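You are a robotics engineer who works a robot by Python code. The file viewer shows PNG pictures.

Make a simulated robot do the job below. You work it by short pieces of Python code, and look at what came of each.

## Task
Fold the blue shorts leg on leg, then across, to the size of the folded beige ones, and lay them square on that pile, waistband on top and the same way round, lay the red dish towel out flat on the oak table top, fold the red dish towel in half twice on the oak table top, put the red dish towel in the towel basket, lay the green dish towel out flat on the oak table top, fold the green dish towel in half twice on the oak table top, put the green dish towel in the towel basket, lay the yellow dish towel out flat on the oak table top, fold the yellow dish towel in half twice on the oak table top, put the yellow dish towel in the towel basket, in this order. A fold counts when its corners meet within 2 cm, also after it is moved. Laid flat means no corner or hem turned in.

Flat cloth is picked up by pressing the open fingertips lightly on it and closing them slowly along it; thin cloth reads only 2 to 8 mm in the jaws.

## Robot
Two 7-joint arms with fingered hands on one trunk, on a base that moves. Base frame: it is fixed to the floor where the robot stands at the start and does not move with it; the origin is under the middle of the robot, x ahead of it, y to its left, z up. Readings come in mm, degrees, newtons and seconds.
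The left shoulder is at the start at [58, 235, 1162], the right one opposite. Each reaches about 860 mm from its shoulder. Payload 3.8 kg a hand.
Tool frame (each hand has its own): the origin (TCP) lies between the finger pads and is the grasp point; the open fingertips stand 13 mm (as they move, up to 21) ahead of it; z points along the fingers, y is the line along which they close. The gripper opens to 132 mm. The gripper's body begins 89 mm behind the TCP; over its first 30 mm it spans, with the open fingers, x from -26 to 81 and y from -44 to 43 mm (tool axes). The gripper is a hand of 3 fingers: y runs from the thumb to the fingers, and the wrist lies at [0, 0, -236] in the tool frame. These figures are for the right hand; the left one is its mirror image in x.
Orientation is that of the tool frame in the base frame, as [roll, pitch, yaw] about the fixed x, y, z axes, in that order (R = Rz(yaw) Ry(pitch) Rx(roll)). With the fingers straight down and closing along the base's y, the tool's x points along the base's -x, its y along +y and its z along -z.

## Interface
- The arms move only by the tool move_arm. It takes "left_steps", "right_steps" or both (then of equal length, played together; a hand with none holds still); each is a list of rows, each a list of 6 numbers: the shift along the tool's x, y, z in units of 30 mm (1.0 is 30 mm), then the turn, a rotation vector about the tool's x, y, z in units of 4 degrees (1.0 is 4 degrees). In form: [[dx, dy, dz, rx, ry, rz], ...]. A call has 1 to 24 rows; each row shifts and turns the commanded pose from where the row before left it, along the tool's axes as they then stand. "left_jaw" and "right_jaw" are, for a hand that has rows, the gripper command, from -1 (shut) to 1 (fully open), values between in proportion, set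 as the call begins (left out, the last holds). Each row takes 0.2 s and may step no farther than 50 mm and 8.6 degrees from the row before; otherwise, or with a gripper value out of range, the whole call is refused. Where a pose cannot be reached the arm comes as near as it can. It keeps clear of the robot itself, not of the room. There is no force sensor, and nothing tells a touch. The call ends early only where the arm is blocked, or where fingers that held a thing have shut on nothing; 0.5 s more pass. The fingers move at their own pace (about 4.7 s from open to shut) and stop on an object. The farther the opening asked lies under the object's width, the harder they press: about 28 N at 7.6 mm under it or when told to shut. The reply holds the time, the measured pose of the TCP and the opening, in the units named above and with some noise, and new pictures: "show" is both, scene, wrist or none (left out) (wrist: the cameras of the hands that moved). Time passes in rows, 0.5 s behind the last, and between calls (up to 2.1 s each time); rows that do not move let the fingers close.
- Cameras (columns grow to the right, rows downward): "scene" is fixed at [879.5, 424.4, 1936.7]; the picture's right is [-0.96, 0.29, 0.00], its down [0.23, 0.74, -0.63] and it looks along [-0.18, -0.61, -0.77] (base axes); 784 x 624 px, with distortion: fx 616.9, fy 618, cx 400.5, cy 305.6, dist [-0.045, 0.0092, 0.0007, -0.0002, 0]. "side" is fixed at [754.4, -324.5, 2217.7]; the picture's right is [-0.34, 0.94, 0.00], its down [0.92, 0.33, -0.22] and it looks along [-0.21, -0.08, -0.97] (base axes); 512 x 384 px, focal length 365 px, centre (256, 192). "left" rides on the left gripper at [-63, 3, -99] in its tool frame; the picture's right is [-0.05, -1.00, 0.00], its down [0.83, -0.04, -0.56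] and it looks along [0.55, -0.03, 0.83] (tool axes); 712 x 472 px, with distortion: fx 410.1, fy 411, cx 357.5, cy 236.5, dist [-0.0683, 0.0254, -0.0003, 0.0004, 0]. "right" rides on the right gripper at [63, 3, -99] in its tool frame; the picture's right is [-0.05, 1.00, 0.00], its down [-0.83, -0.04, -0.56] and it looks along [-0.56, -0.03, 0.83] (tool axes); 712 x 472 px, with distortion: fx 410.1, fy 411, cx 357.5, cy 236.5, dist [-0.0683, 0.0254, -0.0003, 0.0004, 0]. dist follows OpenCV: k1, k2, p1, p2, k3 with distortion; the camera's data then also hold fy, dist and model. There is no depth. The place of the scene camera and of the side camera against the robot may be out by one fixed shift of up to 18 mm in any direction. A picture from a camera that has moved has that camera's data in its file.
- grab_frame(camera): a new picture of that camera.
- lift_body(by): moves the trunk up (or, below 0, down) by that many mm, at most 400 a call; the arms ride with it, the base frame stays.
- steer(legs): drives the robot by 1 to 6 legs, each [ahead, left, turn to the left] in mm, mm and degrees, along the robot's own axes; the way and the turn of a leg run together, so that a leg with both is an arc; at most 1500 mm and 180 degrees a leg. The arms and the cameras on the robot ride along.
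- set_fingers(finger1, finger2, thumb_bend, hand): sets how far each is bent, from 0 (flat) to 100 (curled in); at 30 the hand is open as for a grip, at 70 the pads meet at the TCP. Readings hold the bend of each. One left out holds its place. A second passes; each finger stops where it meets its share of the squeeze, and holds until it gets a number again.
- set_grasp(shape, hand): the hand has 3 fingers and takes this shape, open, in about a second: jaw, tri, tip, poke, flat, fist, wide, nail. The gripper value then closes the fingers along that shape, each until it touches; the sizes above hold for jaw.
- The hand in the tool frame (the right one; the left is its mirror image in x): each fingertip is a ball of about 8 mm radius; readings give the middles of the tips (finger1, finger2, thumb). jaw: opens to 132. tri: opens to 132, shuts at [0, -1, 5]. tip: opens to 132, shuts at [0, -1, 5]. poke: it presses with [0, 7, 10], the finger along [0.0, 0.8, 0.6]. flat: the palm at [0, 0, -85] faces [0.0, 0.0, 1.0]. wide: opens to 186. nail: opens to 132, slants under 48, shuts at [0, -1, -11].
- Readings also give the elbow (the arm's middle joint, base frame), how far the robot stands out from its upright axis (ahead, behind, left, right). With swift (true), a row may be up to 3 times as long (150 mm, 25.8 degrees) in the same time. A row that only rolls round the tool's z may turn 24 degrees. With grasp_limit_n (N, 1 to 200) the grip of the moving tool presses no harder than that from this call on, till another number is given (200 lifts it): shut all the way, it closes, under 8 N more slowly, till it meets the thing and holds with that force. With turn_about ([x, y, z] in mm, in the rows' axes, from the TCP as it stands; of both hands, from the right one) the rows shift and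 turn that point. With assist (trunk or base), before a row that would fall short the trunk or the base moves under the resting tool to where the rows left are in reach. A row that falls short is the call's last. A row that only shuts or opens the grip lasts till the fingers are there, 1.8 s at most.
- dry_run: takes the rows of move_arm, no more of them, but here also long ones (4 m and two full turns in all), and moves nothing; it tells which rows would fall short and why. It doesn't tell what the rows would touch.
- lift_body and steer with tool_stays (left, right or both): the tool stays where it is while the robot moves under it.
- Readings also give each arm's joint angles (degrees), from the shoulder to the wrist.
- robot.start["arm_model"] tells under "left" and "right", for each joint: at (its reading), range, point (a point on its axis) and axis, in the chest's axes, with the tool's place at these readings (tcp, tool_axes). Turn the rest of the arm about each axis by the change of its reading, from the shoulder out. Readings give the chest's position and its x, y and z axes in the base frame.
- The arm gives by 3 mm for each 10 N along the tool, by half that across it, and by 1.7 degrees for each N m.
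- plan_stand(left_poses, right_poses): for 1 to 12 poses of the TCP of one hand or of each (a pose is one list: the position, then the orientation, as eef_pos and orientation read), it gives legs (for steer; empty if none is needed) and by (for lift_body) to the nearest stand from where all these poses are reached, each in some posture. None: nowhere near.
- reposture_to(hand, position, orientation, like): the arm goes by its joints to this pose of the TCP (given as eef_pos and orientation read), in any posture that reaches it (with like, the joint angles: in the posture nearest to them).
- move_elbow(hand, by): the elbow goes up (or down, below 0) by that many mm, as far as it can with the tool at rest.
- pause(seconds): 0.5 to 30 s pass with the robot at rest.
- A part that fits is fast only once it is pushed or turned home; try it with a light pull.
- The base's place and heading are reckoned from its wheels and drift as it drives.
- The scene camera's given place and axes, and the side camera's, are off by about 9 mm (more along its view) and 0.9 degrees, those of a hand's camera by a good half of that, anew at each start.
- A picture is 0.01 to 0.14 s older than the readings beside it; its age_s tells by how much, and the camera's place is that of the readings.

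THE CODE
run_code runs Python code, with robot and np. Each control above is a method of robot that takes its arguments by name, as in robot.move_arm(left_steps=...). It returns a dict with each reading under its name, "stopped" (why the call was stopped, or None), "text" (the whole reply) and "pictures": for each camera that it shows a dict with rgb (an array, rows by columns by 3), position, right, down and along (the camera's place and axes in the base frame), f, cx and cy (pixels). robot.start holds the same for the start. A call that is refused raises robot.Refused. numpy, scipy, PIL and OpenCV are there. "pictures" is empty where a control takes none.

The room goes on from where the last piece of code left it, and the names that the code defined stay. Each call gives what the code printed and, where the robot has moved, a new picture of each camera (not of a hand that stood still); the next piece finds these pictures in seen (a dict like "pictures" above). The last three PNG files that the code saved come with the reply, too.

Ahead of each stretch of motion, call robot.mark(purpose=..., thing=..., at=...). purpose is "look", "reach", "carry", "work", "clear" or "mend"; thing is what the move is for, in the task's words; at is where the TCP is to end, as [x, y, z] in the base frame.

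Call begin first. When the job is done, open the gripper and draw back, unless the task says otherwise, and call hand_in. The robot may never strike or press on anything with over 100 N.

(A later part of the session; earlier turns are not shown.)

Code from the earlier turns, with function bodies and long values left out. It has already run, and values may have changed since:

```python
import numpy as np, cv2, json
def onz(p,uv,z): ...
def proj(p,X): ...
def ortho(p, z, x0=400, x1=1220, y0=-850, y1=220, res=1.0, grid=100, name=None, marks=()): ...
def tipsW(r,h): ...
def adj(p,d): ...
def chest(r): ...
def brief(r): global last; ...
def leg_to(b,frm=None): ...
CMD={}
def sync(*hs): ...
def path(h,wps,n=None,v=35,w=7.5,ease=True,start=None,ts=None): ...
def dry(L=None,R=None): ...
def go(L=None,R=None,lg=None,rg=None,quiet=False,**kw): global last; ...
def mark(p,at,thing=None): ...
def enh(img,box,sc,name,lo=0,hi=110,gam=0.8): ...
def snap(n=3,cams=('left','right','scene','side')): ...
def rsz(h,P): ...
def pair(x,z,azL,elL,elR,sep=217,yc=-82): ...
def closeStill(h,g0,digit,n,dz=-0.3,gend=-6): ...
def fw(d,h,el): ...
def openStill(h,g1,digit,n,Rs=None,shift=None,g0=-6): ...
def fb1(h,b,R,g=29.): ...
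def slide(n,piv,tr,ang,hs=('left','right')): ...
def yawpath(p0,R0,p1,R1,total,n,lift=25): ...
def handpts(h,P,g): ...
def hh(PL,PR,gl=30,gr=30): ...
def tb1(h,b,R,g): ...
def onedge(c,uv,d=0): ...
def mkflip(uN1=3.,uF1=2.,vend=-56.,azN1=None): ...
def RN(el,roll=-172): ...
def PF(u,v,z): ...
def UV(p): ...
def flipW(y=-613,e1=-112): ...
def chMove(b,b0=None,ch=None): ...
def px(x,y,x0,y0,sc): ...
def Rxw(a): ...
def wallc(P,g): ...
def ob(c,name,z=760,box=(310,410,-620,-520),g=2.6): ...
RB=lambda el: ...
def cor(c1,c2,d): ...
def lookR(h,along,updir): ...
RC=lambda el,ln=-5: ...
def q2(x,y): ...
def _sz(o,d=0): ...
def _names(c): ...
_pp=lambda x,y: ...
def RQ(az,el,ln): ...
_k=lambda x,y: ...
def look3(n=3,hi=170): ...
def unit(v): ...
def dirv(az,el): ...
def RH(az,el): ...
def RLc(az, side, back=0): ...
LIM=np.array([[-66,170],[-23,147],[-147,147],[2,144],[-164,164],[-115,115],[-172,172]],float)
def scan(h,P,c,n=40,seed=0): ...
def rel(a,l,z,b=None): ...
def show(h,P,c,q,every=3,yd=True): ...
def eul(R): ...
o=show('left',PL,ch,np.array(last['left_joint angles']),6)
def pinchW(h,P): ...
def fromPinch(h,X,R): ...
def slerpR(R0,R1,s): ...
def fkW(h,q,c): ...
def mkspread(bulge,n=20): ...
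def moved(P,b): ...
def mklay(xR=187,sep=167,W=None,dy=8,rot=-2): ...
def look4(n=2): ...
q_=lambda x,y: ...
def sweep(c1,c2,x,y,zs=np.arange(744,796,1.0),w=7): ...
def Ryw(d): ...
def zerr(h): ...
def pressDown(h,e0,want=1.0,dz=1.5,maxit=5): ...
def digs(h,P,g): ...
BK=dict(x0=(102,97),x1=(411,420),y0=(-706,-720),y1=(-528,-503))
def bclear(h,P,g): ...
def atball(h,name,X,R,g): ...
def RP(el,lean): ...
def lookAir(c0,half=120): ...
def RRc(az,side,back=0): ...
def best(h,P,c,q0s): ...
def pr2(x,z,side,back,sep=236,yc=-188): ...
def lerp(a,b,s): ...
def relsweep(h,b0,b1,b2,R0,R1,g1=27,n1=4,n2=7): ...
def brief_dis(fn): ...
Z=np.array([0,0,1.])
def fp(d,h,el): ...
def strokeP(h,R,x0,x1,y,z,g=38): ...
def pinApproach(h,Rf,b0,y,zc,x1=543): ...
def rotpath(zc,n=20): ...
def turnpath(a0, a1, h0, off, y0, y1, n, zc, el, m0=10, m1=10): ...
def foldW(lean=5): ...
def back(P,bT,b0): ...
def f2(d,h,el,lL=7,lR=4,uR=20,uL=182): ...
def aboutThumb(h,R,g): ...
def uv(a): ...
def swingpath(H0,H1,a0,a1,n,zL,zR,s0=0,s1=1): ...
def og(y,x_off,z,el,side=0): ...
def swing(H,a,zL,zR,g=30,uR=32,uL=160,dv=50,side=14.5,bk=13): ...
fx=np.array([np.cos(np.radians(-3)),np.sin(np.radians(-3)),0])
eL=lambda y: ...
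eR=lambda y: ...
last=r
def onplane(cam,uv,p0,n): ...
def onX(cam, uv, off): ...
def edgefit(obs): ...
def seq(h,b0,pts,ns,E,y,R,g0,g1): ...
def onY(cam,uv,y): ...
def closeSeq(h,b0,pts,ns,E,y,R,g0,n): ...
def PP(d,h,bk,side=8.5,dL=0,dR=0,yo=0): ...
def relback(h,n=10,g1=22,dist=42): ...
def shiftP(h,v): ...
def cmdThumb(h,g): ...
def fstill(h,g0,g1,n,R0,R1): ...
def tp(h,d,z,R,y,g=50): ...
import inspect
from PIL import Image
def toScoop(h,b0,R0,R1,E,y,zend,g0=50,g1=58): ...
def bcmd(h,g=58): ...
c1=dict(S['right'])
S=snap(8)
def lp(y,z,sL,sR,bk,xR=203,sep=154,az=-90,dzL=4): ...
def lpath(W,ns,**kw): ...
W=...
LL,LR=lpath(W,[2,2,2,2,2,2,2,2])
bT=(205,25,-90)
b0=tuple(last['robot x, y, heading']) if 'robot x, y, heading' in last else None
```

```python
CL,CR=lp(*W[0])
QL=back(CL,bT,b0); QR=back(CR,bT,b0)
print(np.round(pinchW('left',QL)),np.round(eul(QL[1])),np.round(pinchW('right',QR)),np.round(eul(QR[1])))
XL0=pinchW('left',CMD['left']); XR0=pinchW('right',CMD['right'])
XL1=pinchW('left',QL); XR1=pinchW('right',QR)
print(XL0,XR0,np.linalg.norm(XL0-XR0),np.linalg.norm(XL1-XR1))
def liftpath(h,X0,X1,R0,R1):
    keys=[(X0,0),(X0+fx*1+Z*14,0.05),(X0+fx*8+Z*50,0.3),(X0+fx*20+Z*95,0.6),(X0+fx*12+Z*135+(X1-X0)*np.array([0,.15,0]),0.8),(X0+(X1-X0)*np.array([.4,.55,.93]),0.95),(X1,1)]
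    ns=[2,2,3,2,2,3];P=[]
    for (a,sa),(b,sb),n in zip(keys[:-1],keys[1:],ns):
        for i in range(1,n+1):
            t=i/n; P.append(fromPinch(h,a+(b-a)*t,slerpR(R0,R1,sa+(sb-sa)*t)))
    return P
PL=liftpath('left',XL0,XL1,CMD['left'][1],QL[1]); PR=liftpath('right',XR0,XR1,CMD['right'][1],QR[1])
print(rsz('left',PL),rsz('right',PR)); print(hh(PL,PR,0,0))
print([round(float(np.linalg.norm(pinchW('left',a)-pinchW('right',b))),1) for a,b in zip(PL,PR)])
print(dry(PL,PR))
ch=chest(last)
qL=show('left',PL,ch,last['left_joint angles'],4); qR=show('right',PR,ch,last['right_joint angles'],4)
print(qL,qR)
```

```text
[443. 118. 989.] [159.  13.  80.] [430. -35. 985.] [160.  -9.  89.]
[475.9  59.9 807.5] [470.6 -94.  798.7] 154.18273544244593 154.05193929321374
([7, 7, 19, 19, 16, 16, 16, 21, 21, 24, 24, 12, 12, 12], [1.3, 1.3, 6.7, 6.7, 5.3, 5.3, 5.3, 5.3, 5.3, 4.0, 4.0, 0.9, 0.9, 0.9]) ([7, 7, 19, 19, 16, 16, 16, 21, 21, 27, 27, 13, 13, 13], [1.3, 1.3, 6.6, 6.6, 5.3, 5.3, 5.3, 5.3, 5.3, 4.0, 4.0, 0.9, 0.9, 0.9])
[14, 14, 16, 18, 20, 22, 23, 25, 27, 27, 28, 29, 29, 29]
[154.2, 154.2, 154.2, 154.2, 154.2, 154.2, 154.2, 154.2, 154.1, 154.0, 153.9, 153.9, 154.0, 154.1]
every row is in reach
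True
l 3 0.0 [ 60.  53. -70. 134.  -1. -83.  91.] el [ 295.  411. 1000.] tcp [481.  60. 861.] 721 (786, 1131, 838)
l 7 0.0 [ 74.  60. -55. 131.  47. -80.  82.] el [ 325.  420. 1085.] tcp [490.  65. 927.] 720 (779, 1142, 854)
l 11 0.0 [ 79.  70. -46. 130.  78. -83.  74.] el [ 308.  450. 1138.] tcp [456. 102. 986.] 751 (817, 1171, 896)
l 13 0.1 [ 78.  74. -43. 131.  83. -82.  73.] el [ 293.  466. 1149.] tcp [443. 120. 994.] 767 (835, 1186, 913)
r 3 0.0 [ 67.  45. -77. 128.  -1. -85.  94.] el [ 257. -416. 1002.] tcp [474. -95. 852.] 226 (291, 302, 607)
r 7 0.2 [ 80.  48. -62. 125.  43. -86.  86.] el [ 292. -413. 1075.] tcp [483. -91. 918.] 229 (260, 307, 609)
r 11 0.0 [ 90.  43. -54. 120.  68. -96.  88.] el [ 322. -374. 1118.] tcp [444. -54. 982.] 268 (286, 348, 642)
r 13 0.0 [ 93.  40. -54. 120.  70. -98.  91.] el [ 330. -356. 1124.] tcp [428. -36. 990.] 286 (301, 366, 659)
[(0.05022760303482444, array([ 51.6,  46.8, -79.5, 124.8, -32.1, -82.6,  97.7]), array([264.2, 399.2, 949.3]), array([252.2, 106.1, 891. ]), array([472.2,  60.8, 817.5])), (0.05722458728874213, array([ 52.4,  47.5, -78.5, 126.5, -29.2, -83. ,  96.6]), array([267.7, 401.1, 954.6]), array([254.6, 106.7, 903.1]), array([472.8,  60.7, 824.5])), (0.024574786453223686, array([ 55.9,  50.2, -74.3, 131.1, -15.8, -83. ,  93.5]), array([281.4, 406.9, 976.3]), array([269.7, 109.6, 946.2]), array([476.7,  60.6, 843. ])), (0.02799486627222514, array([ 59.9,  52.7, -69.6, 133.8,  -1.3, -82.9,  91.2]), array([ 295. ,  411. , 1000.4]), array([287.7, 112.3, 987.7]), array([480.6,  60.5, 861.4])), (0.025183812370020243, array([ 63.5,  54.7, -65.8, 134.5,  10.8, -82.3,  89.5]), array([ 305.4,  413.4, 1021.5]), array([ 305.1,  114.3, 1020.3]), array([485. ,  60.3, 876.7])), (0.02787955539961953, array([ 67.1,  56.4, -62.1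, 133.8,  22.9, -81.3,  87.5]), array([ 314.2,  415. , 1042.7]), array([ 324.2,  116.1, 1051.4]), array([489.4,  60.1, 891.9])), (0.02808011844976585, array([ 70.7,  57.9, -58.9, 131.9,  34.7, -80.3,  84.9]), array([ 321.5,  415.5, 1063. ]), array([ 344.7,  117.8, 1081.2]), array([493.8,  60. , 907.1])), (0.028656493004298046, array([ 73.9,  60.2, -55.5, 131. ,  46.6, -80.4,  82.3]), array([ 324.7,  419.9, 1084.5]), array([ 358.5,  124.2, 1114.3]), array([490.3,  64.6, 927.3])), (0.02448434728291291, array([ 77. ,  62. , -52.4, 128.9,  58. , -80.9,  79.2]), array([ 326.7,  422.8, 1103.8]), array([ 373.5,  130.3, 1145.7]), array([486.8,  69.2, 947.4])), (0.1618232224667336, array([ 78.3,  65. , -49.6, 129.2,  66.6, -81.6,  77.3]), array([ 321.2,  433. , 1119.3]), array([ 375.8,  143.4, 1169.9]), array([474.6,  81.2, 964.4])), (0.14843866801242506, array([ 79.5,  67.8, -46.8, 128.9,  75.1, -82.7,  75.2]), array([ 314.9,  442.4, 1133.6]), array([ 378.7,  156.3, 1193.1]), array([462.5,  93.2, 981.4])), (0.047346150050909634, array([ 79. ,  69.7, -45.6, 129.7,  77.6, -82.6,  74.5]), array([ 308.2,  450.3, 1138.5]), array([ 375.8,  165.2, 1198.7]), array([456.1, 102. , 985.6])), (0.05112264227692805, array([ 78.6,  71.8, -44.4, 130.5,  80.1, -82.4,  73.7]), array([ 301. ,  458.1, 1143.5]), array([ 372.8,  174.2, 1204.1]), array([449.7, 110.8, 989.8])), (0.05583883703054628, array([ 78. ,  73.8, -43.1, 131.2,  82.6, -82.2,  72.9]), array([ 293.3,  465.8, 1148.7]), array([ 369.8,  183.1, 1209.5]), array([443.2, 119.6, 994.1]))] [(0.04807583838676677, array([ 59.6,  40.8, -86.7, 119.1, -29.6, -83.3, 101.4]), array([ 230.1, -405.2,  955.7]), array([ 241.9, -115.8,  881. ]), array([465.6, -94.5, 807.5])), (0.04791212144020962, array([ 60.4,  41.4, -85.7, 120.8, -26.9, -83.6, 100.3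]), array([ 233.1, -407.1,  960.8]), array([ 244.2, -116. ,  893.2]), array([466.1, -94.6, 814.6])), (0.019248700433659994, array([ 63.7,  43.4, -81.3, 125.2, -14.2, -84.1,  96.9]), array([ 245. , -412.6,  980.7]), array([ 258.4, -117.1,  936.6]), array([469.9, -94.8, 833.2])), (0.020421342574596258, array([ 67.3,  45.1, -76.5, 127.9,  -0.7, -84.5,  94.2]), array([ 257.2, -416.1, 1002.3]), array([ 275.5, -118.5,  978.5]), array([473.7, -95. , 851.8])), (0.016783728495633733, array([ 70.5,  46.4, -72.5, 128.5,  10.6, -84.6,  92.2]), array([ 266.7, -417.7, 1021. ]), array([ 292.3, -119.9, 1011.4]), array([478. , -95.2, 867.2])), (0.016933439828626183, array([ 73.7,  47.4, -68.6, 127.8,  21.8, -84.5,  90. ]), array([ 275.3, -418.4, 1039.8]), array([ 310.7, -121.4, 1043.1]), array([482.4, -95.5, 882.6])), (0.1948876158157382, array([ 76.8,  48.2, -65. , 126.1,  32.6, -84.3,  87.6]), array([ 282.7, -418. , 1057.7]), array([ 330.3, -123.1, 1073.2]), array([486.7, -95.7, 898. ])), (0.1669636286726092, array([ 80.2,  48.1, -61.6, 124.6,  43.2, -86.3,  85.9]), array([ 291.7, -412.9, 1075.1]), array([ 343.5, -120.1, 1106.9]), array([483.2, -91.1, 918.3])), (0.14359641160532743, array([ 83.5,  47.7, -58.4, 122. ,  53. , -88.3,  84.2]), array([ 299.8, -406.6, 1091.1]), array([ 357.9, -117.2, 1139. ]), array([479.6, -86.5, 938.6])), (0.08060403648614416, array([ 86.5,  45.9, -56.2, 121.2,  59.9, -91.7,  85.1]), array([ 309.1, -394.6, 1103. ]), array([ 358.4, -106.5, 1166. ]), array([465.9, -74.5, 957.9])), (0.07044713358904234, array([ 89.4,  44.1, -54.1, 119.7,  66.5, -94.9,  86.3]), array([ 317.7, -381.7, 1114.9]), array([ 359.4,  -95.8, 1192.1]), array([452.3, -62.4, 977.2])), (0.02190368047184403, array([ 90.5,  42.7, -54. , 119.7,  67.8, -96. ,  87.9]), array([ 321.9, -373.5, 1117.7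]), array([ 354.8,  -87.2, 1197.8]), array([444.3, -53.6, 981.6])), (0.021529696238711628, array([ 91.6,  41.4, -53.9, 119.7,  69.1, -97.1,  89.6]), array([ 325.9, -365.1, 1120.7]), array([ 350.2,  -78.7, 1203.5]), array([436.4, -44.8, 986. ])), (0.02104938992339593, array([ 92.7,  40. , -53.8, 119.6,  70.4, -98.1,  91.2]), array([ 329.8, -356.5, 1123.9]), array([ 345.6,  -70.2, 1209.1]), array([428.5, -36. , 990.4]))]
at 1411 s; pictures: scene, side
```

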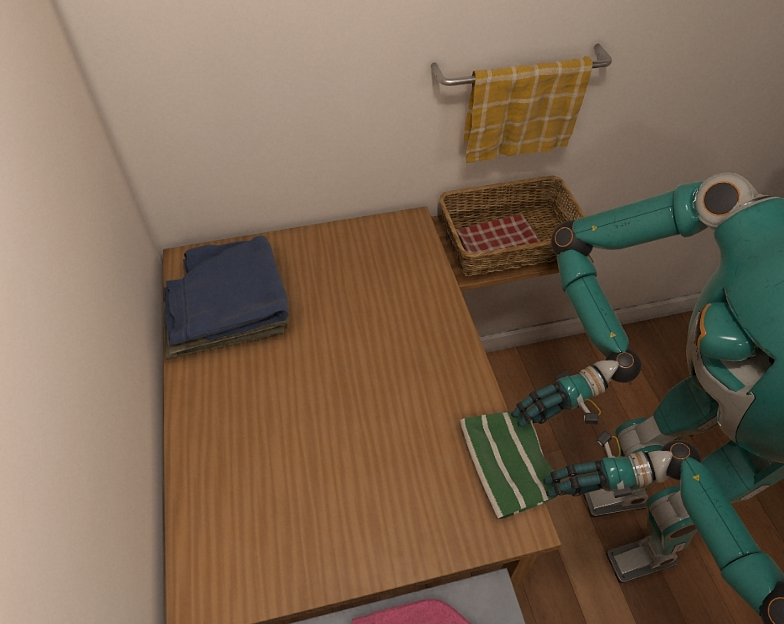

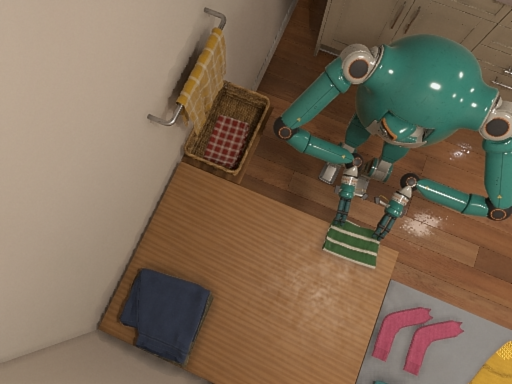

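```python
print(LIM)
chT=chMove(bT)
_=show('left',LL,chT,qL[-1][1],3); _=show('right',LR,chT,qR[-1][1],3)
mark('carry',list(PR[-1][0]))
go(PL,PR)
for h in ('left','right'):
    t=np.array(last[h+'_fingertips']); print(h, round(t[:2,1].mean()-t[2,1],1))
S=snap(4)
enh(S['right']['rgb'],(160,0,520,380),2.6,'/tmp/right.png',hi=150)
enh(S['left']['rgb'],(190,0,550,380),2.6,'/tmp/left.png',hi=130)
enh(S['scene']['rgb'],(490,380,640,540),6,'/tmp/o.png',hi=170)
```

```text
[[ -66.  170.]
 [ -23.  147.]
 [-147.  147.]
 [   2.  144.]
 [-164.  164.]
 [-115.  115.]
 [-172.  172.]]
l 2 0.1 [ 72.  70. -48. 127.  72. -76.  69.] el [ 686. -238. 1115.] tcp [ 358. -444.  933.] 204 (296, 503, 371)
l 5 0.1 [ 75.  63. -51. 110.  67. -73.  60.] el [ 657. -266. 1100.] tcp [ 358. -534.  924.] 119 (229, 474, 299)
l 8 0.1 [ 75.  56. -55.  97.  62. -69.  54.] el [ 628. -284. 1077.] tcp [ 358. -582.  877.] 95 (199, 454, 252)
l 11 0.2 [ 75.  48. -58.  81.  61. -65.  48.] el [ 592. -300. 1054.] tcp [ 358. -619.  819.] 83 (193, 436, 207)
l 14 0.1 [ 79.  40. -59.  62.  67. -65.  37.] el [ 545. -321. 1051.] tcp [ 358. -651.  794.] 52 (171, 412, 157)
l 15 0.1 [ 81.  37. -59.  56.  68. -65.  33.] el [ 531. -326. 1052.] tcp [ 358. -660.  789.] 42 (166, 407, 144)
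r 2 0.1 [ 87.  39. -59. 115.  61. -92.  86.] el [-131. -333. 1088.] tcp [ 202. -442.  929.] 207 (286, 365, 360)
r 5 0.1 [ 88.  37. -60. 100.  56. -83.  75.] el [-120. -337. 1089.] tcp [ 202. -532.  920.] 122 (220, 362, 289)
r 8 0.1 [ 86.  33. -62.  86.  54. -75.  67.] el [-102. -337. 1070.] tcp [ 202. -580.  873.] 99 (192, 363, 241)
r 11 0.0 [ 84.  27. -64.  69.  56. -66.  58.] el [ -71. -335. 1050.] tcp [ 202. -618.  815.] 86 (187, 366, 196)
r 14 0.2 [ 87.  18. -62.  46.  64. -63.  43.] el [ -19. -338. 1053.] tcp [ 202. -649.  790.] 55 (168, 366, 146)
r 15 0.2 [ 89.  15. -61.  37.  66. -62.  37.] el [   2. -337. 1057.] tcp [ 202. -658.  785.] 44 (165, 367, 133)
t 1414.5 stopped None base [-6.8, 3.6, -4.9] chest [5.7, -1.1, 1146.3] trunk [-442.0, 40.0]
  left [442.3, 118.9, 994.6] [159.6, 13.0, 80.6] gap 0.0 q [ 79.  74. -44. 131.  83. -82.  73.] el [ 294.  465. 1150.]
  right [428.7, -35.7, 990.7] [159.7, -9.6, 88.8] gap 0.0 q [ 92.  40. -53. 120.  70. -98.  91.] el [ 330. -356. 1121.]
  err left [-0.9 -0.7  0.5] [0.2 0.1 0.2] gap 0.0 tipz [994.6 989.  986.7]
  err right [0.2 0.3 0.3] [ 0.2 -0.   0.1] gap 0.0 tipz [988.9 985.1 983.6]
left 16.9
right 12.8
Traceback (most recent call last):
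  File "code265", line 4, in snap
    d=dict(cam(c)); d['rgb']=avg(c,n); D[c]=d
           ~~~^^^
  File "code16", line 3, in cam
    def cam(n,P=None): return cal((P or seen)[n],n)
                              ~~~^^^^^^^^^^^^^^^^^^
  File "code13", line 3, in <lambda>
    cal=lambda p,n:adj(p,CAL[n])
                   ~~~^^^^^^^^^^
  File "code4", line 3, in adj
    q=dict(p); R=CR(p); R2=Rot.from_rotvec(np.radians(d[3:6])).as_matrix()@R
                 ~~^^^
TypeError: 'tuple' object is not callable
at 1415 s; pictures: scene, right, left, side
```

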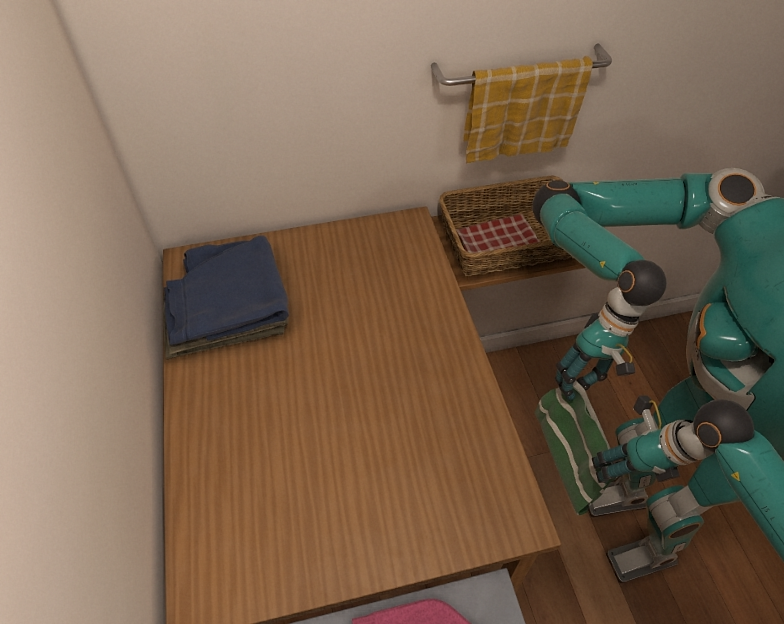

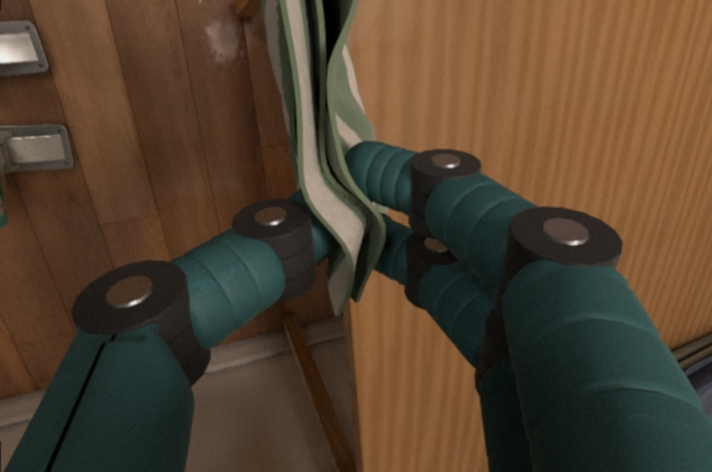

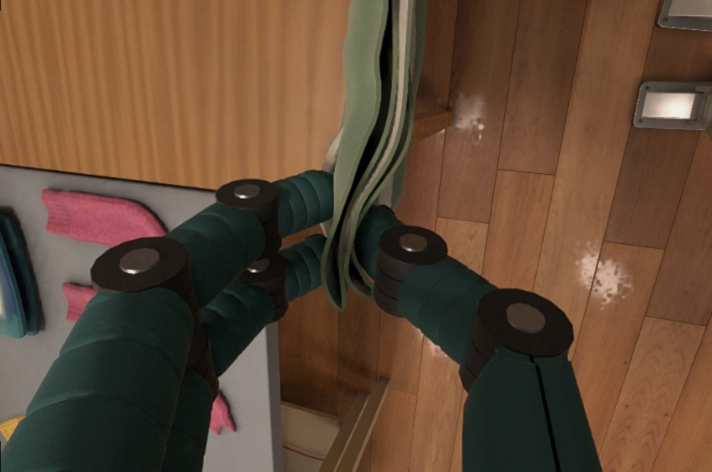

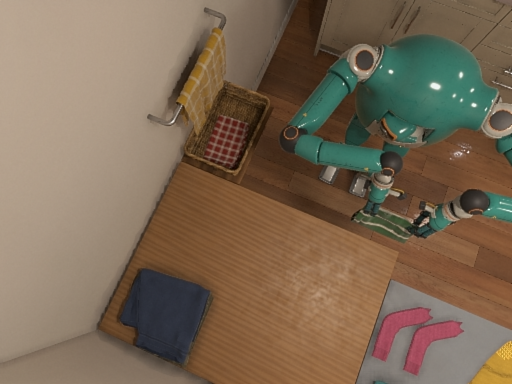

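```python
import dis
CRpose,CLpose=CR,CL
ins=[(i.opname,i.argrepr) for i in dis.get_instructions(adj)]
print([a for o,a in ins if a][:80])
import types
users=[n for n,v in list(globals().items()) if isinstance(v,types.FunctionType) and any(x in v.__code__.co_names for x in ('CR','CL','W','QL','QR','LL','LR','lp','EL','ER','ns','S','c0','c1','l0','l1','d','ch'))]
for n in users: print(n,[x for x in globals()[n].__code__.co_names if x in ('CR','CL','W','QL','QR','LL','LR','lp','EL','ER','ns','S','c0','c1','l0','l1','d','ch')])
```

```text
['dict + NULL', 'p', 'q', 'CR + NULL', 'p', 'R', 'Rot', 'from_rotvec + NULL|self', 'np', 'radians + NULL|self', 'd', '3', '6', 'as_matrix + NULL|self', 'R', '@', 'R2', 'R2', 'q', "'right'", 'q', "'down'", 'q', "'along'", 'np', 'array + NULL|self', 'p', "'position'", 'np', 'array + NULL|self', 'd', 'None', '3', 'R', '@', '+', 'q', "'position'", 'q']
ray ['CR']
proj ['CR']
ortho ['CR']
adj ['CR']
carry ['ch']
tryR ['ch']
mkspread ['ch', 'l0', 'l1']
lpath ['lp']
at 1415 s; pictures: none, as the robot has not moved
```

```python
print([(i.opname,i.argrepr) for i in dis.get_instructions(adj)][18:50])
print([(i.opname,i.argrepr) for i in dis.get_instructions(proj)][:30])
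def CR(p): return np.array([p['right'],p['down'],p['along']],float).T
S=snap(6)
print([np.round(proj(S['right'],t)) for t in tipsW(last,'right')],'expected about (368,169),(375,239),(323,211)')
enh(S['right']['rgb'],(240,0,420,340),3,'/tmp/right.png',hi=150)
enh(S['left']['rgb'],(290,0,470,340),3,'/tmp/left.png',hi=130)
enh(S['scene']['rgb'],(510,360,650,530),6,'/tmp/o.png',hi=170)
```

```text
[('CALL', ''), ('LOAD_ATTR', 'as_matrix + NULL|self'), ('CALL', ''), ('LOAD_FAST', 'R'), ('BINARY_OP', '@'), ('STORE_FAST', 'R2'), ('LOAD_FAST', 'R2'), ('UNPACK_SEQUENCE', ''), ('LOAD_FAST', 'q'), ('LOAD_CONST', "'right'"), ('STORE_SUBSCR', ''), ('LOAD_FAST', 'q'), ('LOAD_CONST', "'down'"), ('STORE_SUBSCR', ''), ('LOAD_FAST', 'q'), ('LOAD_CONST', "'along'"), ('STORE_SUBSCR', ''), ('LOAD_GLOBAL', 'np'), ('LOAD_ATTR', 'array + NULL|self'), ('LOAD_FAST', 'p'), ('LOAD_CONST', "'position'"), ('BINARY_SUBSCR', ''), ('CALL', ''), ('LOAD_GLOBAL', 'np'), ('LOAD_ATTR', 'array + NULL|self'), ('LOAD_FAST', 'd'), ('LOAD_CONST', 'None'), ('LOAD_CONST', '3'), ('BINARY_SLICE', ''), ('CALL', ''), ('LOAD_FAST', 'R'), ('BINARY_OP', '@')]
[('RESUME', ''), ('LOAD_GLOBAL', 'Kd + NULL'), ('LOAD_FAST', 'p'), ('CALL', ''), ('UNPACK_SEQUENCE', ''), ('STORE_FAST_STORE_FAST', 'K, d'), ('LOAD_GLOBAL', 'np'), ('LOAD_ATTR', 'atleast_2d + NULL|self'), ('LOAD_GLOBAL', 'np'), ('LOAD_ATTR', 'array + NULL|self'), ('LOAD_FAST', 'X'), ('LOAD_GLOBAL', 'float'), ('CALL', ''), ('CALL', ''), ('LOAD_FAST', 'p'), ('LOAD_CONST', "'position'"), ('BINARY_SUBSCR', ''), ('BINARY_OP', '-'), ('LOAD_GLOBAL', 'CR + NULL'), ('LOAD_FAST', 'p'), ('CALL', ''), ('LOAD_ATTR', 'T'), ('BINARY_OP', '@'), ('STORE_FAST', 'Xc'), ('LOAD_GLOBAL', 'cv2'), ('LOAD_ATTR', 'projectPoints + NULL|self'), ('LOAD_FAST', 'Xc'), ('LOAD_ATTR', 'reshape + NULL|self'),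 ('LOAD_CONST', '-1'), ('LOAD_CONST', '1')]
[array([365., 185.]), array([369., 257.]), array([322., 226.])] expected about (368,169),(375,239),(323,211)
at 1416 s; pictures: right.png, left.png, o.png
```

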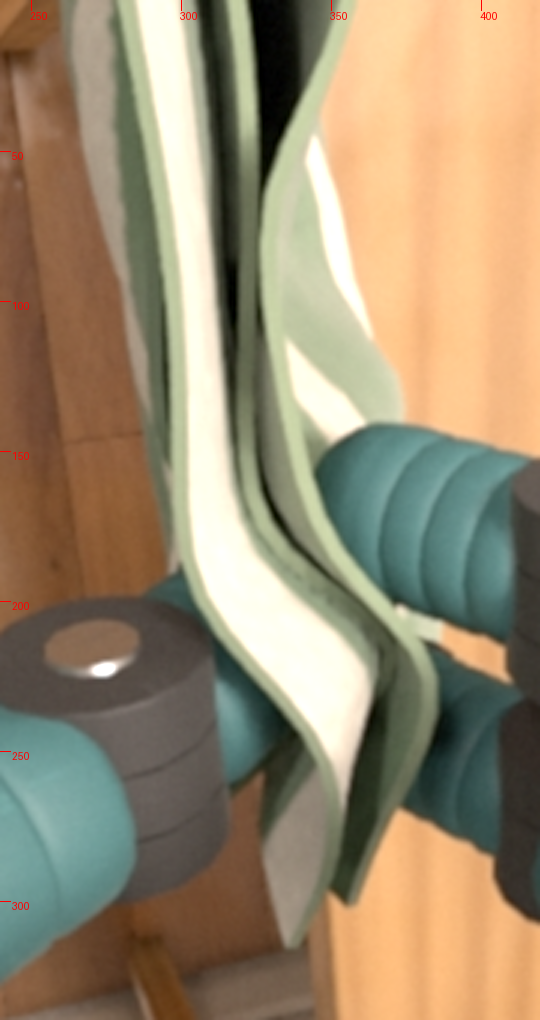

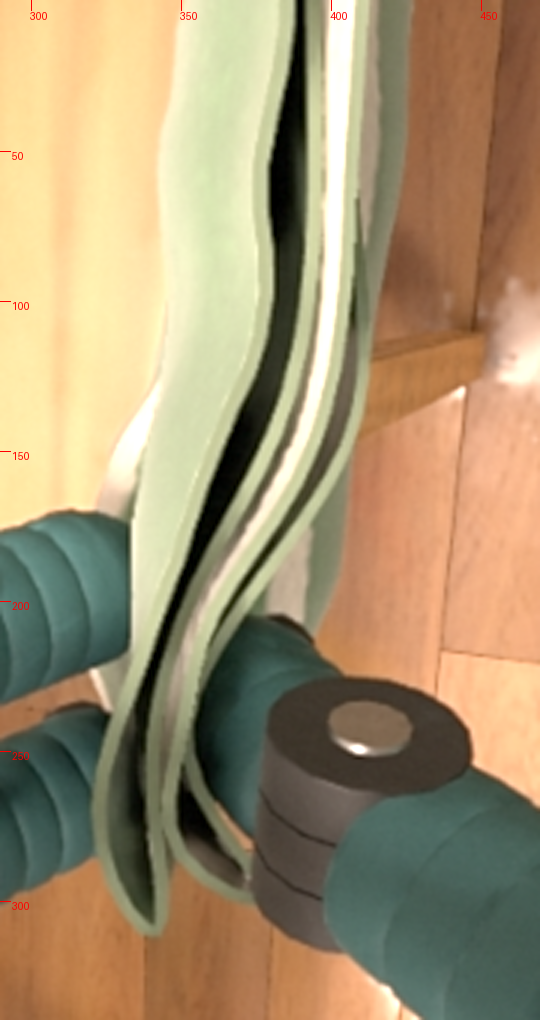

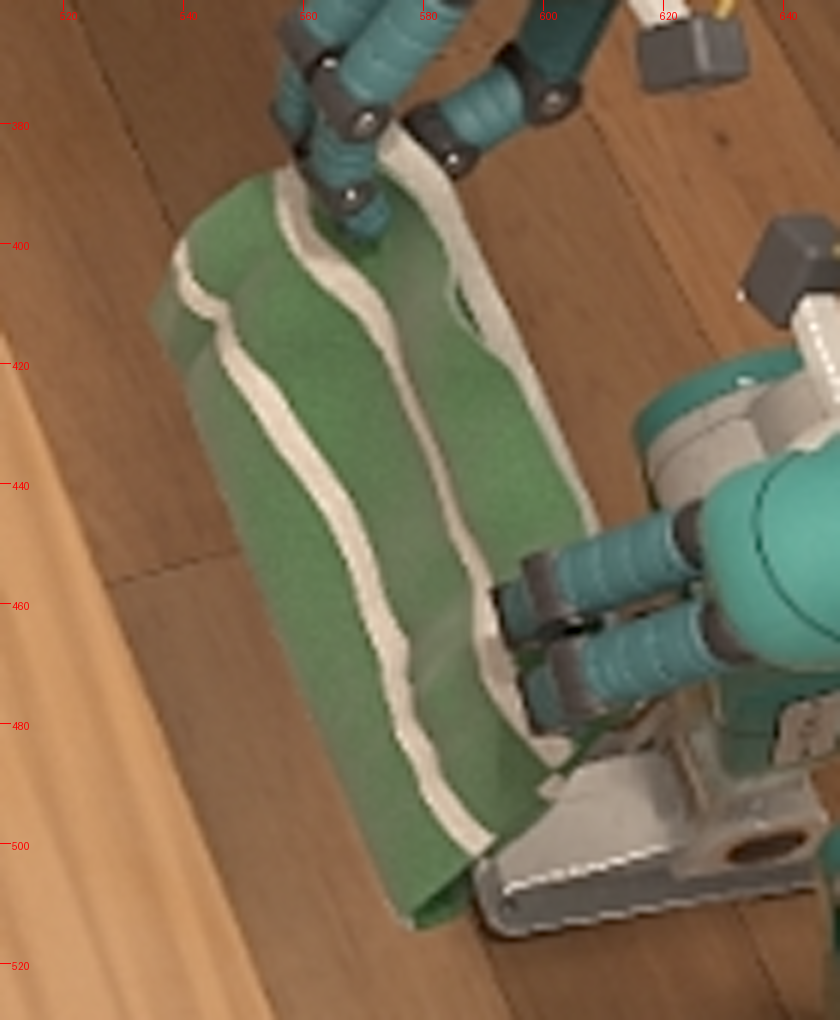

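```python
def CR(p): return np.array([p['right'],p['down'],p['along']],float)
S=snap(1)
print([np.round(proj(S['right'],t)) for t in tipsW(last,'right')])
leg=leg_to(bT); print(leg)
mark('carry',[203,-414,990])
r=robot.steer(legs=[leg]); last=r; sync(); brief(r)
print(pinchW('left',CMD['left']),pinchW('right',CMD['right']))
```

```text
[array([367., 171.]), array([370., 244.]), array([324., 212.])]
[139.97744007123993, 187.24461173614654, -85.1]
t 1419.6 stopped None base [203.6, 25.3, -88.3] chest [205.0, 10.9, 1146.4] trunk [-442.0, 40.0]
  left [375.7, -409.2, 994.7] [159.7, 13.0, -2.6] gap 0.0 q [ 79.  74. -44. 131.  83. -82.  73.] el [ 702. -221. 1150.]
  right [220.1, -414.0, 990.2] [159.7, -9.7, 5.5] gap 0.0 q [ 92.  40. -53. 120.  70. -98.  91.] el [-110. -352. 1121.]
[ 374.5 -409.5  989.6] [ 221.2 -415.9  984.8]
at 1420 s; pictures: scene, right, left, side
```

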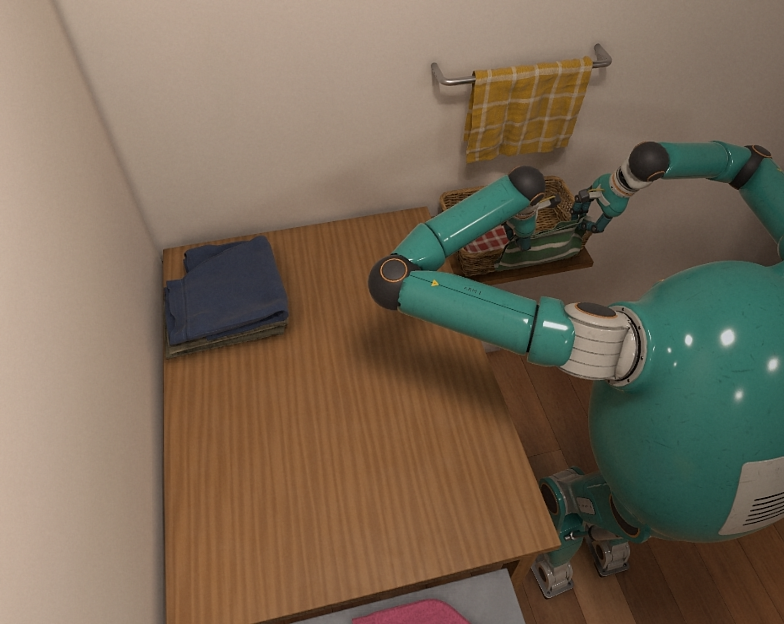

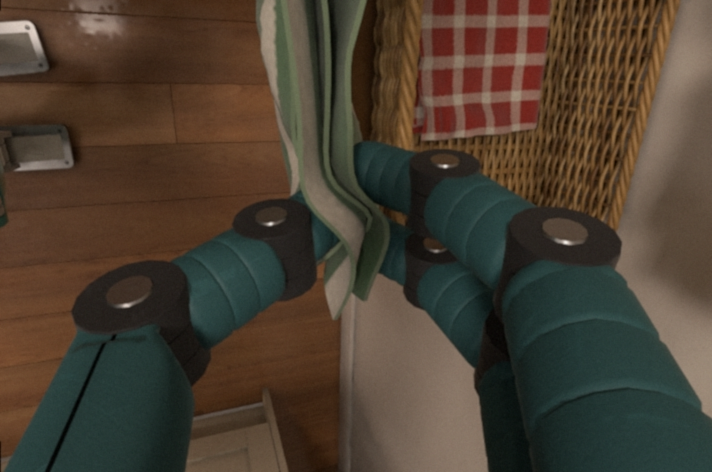

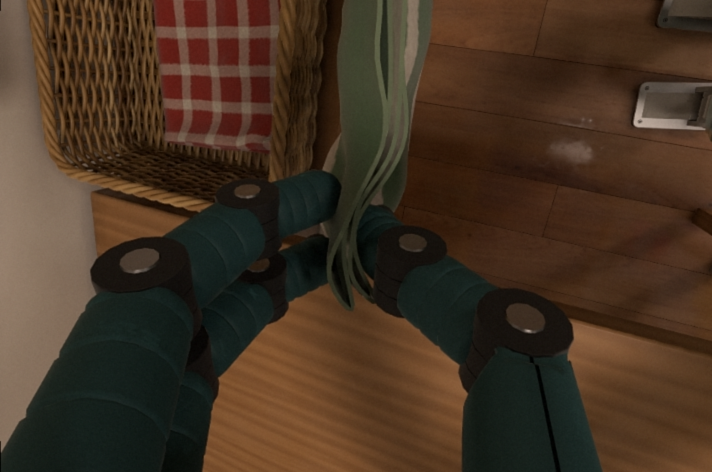

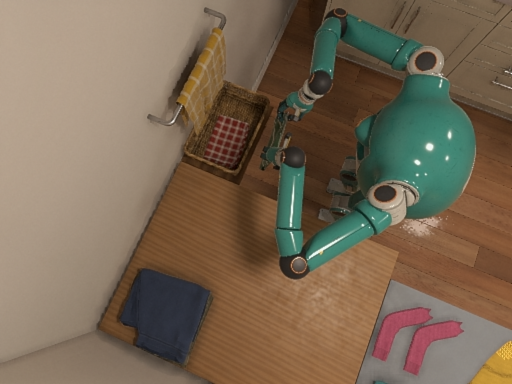

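```python
S=snap(4)
def side2(a,b,name):
    A=Image.open(a);B=Image.open(b);I=Image.new('RGB',(A.width+B.width,max(A.height,B.height)));I.paste(A,(0,0));I.paste(B,(A.width,0));I.save(name)
for z,nm in ((845,'rim'),(757,'red')):
    for k in ('left','right'):
        c=dict(S[k]); c['rgb']=np.clip(np.array(c['rgb'],float)*1.7,0,255).astype(np.uint8)
        ortho(c,z,60,480,-770,-450,res=0.6,grid=50,name=f'/tmp/t_{k}.png')
    side2('/tmp/t_left.png','/tmp/t_right.png',f'/tmp/{nm}.png')
import os
os.remove('/tmp/t_left.png');os.remove('/tmp/t_right.png')
```

```text
at 1420 s; pictures: rim.png, red.png
```

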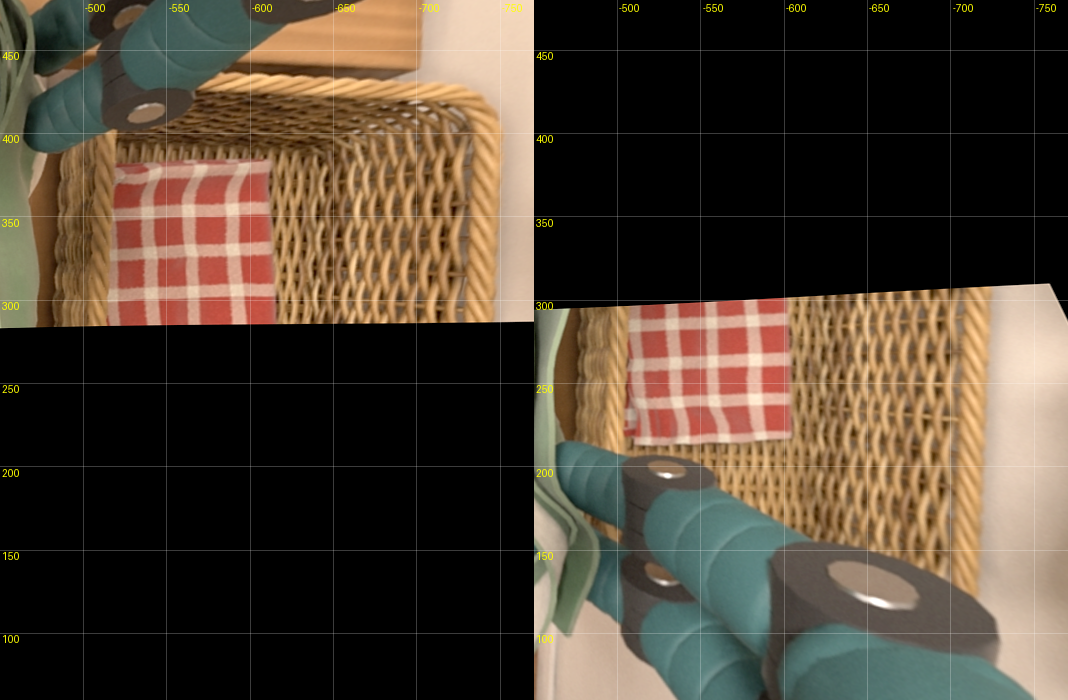

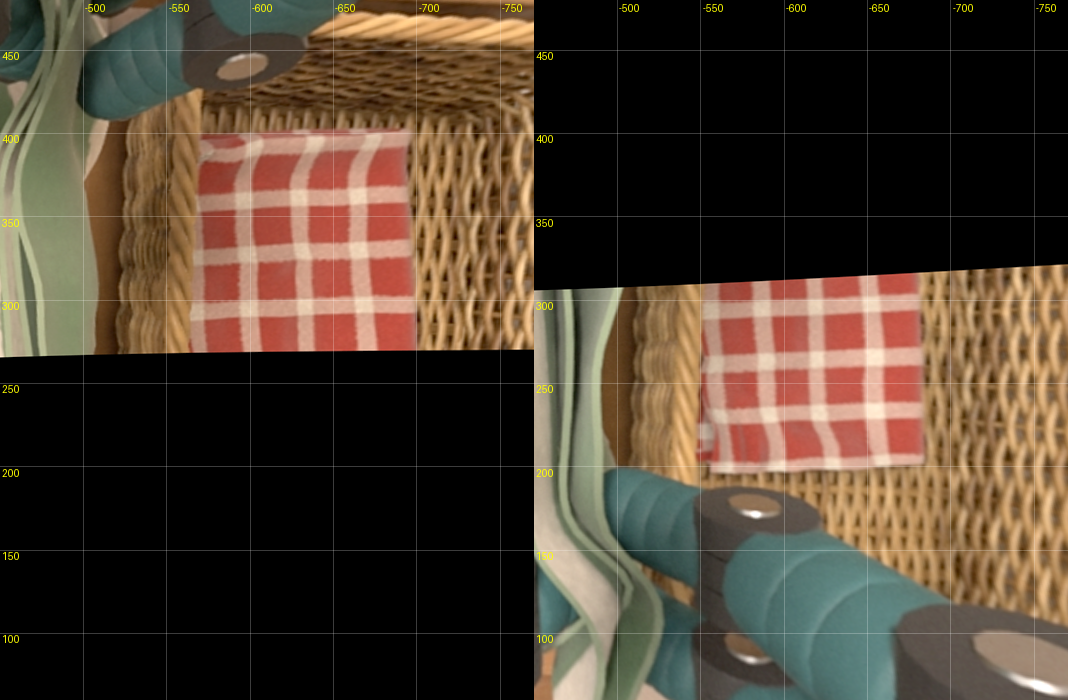

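```python
kw=dict(az=-92,xR=203,dzL=5)
A=lp(-420,932,14,10,20,**kw)
PL=path('left',[A[0]],n=4,ease=False); PR=path('right',[A[1]],n=4,ease=False)
W2=[(-420,932,14,10,20),(-475,918,14,10,22),(-535,915,13,10,26),(-570,888,12,10,26),(-596,848,10,10,26),(-620,815,9,10,25)]
a,b=lpath(W2,[3,3,3,3,3],**kw); PL+=a; PR+=b
print(rsz('left',PL),hh(PL,PR,0,0))
print([round(float(np.linalg.norm(pinchW('left',a)-pinchW('right',b))),1) for a,b in zip(PL,PR)])
if dry(PL,PR):
    mark('carry',list(PR[-1][0]))
    go(PL,PR)
    look3()
```

```text
([14, 14, 14, 14, 19, 19, 19, 20, 20, 20, 15, 15, 15, 16, 16, 16, 14, 14, 14], [1.1, 1.1, 1.1, 1.1, 0.7, 0.7, 0.7, 1.4, 1.4, 1.4, 0.3, 0.3, 0.3, 0.7, 0.7, 0.7, 0.5, 0.5, 0.5]) [29, 29, 29, 29, 29, 29, 29, 29, 28, 27, 27, 26, 25, 24, 22, 21, 20, 20, 19]
[153.6, 153.7, 153.9, 154.1, 154.1, 154.1, 154.1, 154.1, 154.1, 154.1, 154.1, 154.1, 154.1, 154.1, 154.1, 154.1, 154.1, 154.1, 154.1]
every row is in reach
t 1424.7 stopped None base [203.7, 25.2, -88.3] chest [205.5, 11.2, 1146.8] trunk [-442.0, 40.0]
  left [357.6, -624.4, 825.3] [154.7, 8.2, -6.1] gap 0.0 q [ 77.  45. -58.  79.  62. -64.  44.] el [ 590. -298. 1054.]
  right [202.9, -617.1, 820.0] [154.8, -9.0, 2.3] gap 0.0 q [ 83.  30. -63.  74.  53. -68.  63.] el [ -76. -342. 1048.]
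  err left [-0.1  0.3  0.2] [-0.   0.1 -0.3] gap 0.0 tipz [825.  821.2 816.7]
  err right [ 0.8  0.5 -0.2] [0.1 0.1 0.1] gap 0.0 tipz [818.7 814.8 813.6]
at 1425 s; pictures: scene, right, left, side, a.png, b.png, c.png
```

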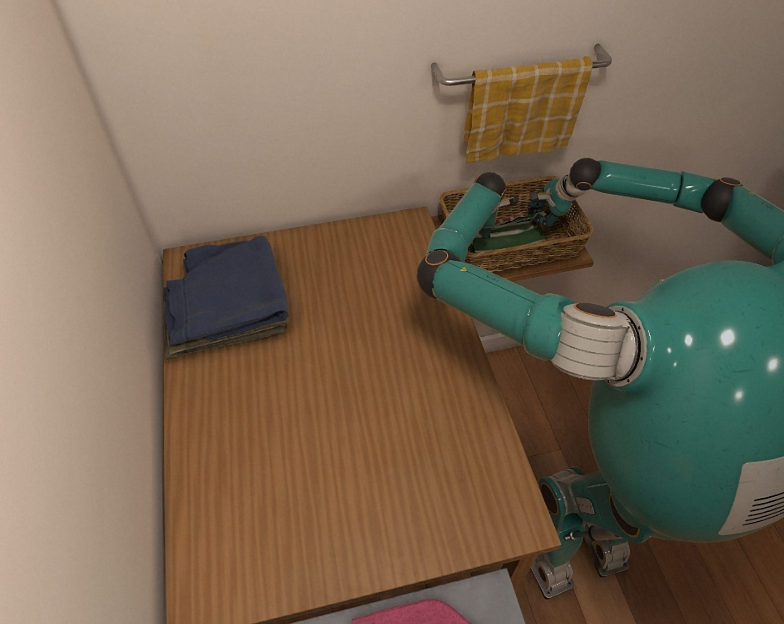

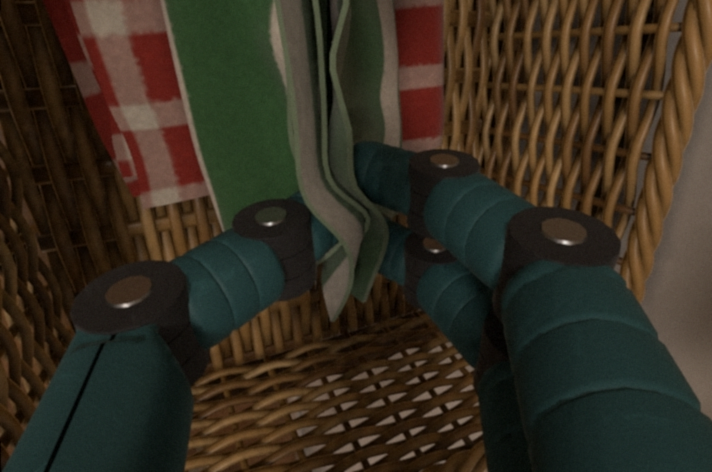

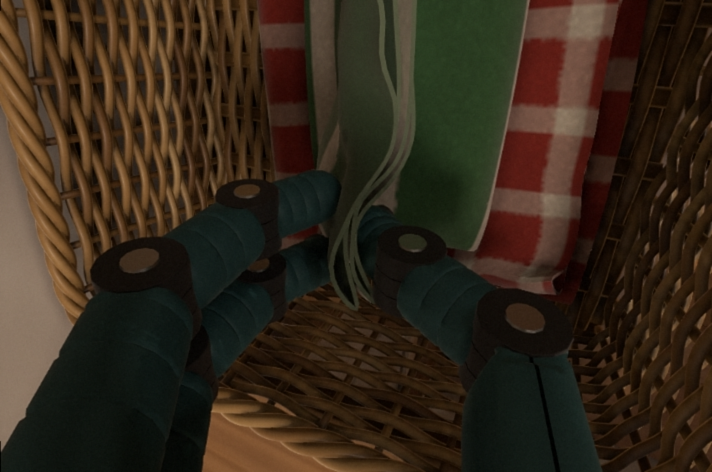

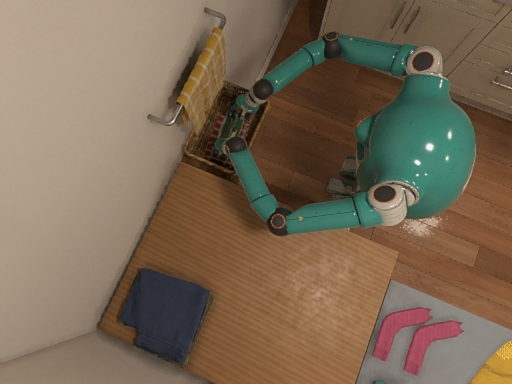

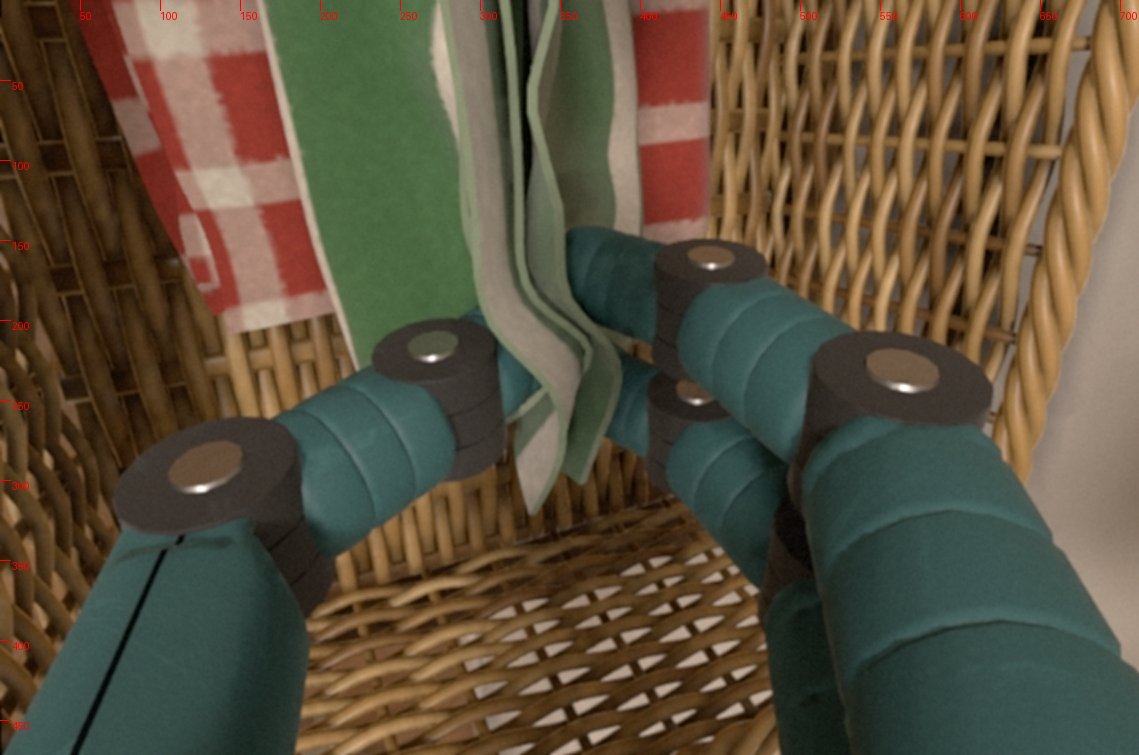

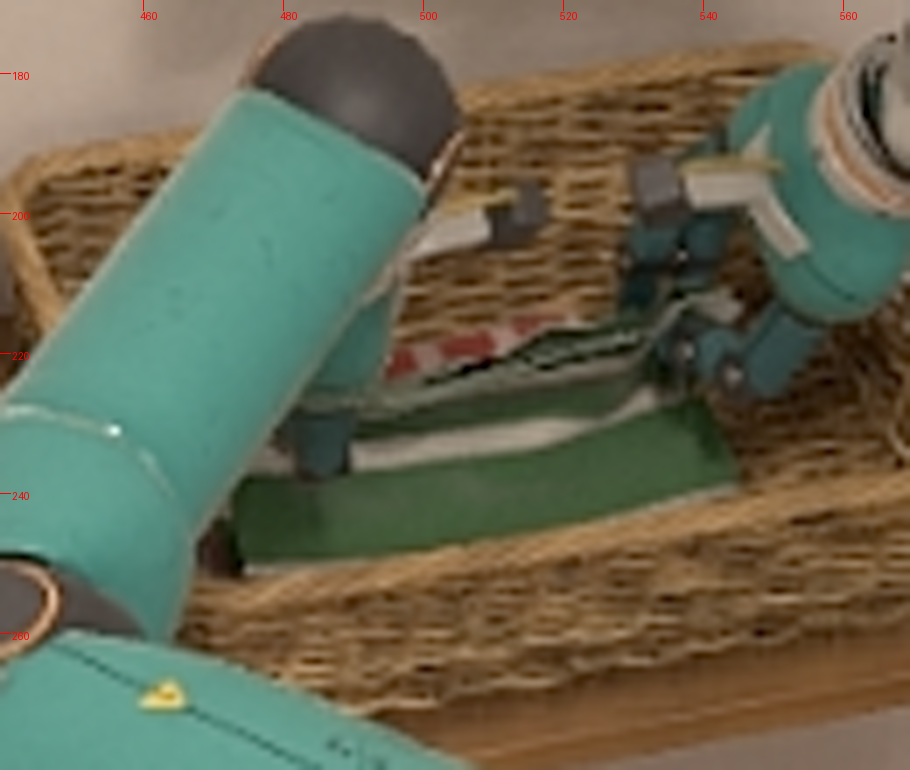

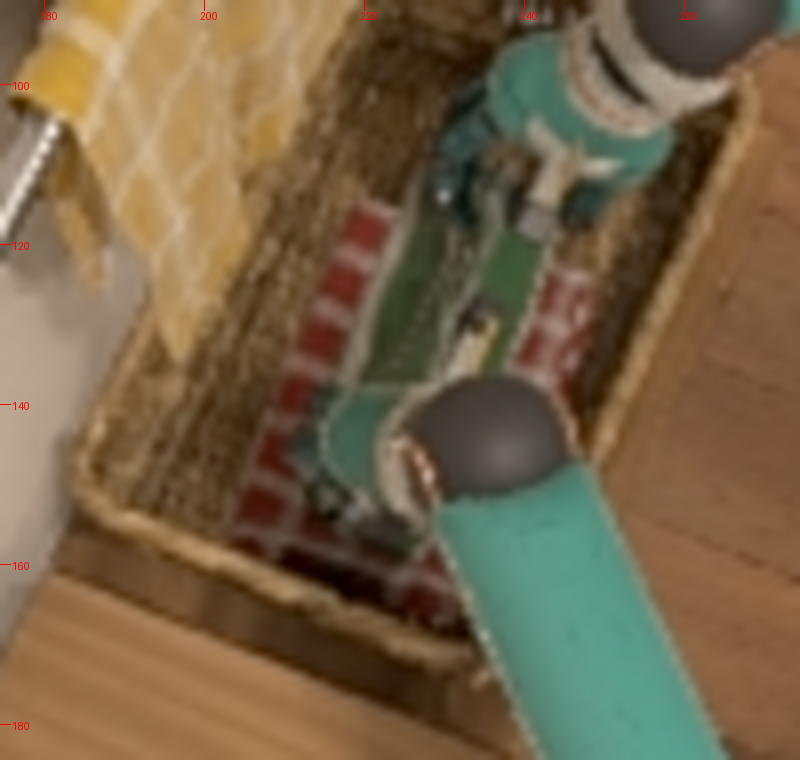

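```python
S=snap(4)
for z in (760,768,776):
    print(z,'R spine',[np.round(onz(S['right'],uv,z)) for uv in [(165,5),(195,140),(222,228)]],'L spine',[np.round(onz(S['left'],uv,z)) for uv in [(528,5),(505,140),(478,250)]])
for z in (760,775,790):
    print(z,'R belly',[np.round(onz(S['right'],uv,z)) for uv in [(394,5),(400,140)]],'L belly',[np.round(onz(S['left'],uv,z)) for uv in [(305,5),(315,150)]])
print('red R',[np.round(onz(S['right'],uv,757)) for uv in [(50,5),(140,208),(441,5),(443,140)]])
print('red L',[np.round(onz(S['left'],uv,757)) for uv in [(645,5),(578,295),(259,5),(275,170)]])
for z in (757,):
    for k in ('left','right'):
        c=dict(S[k]); c['rgb']=np.clip(np.array(c['rgb'],float)*2.0,0,255).astype(np.uint8)
        ortho(c,z,130,440,-740,-500,res=0.45,grid=50,name=f'/tmp/t_{k}.png')
    side2('/tmp/t_left.png','/tmp/t_right.png','/tmp/red.png')
os.remove('/tmp/t_left.png');os.remove('/tmp/t_right.png')
```

```text
760 R spine [array([ 264., -584.,  760.]), array([ 221., -584.,  760.]), array([ 186., -587.,  760.])] L spine [array([ 288., -586.,  760.]), array([ 334., -587.,  760.]), array([ 380., -591.,  760.])]
768 R spine [array([ 263., -583.,  768.]), array([ 222., -584.,  768.]), array([ 189., -586.,  768.])] L spine [array([ 289., -585.,  768.]), array([ 332., -586.,  768.]), array([ 377., -590.,  768.])]
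776 R spine [array([ 262., -583.,  776.]), array([ 223., -584.,  776.]), array([ 192., -586.,  776.])] L spine [array([ 290., -584.,  776.]), array([ 331., -585.,  776.]), array([ 373., -589.,  776.])]
760 R belly [array([ 261., -666.,  760.]), array([ 208., -667.,  760.])] L belly [array([ 286., -672.,  760.]), array([ 346., -669.,  760.])]
775 R belly [array([ 260., -658.,  775.]), array([ 212., -659.,  775.])] L belly [array([ 288., -663.,  775.]), array([ 342., -660.,  775.])]
790 R belly [array([ 258., -650.,  790.]), array([ 215., -650.,  790.])] L belly [array([ 290., -654.,  790.]), array([ 339., -651.,  790.])]
red R [array([ 266., -552.,  757.]), array([ 199., -560.,  757.]), array([ 261., -690.,  757.]), array([ 205., -691.,  757.])]
red L [array([ 288., -551.,  757.]), array([ 393., -549.,  757.]), array([ 285., -697.,  757.]), array([ 359., -694.,  757.])]
at 1425 s; pictures: red.png
```

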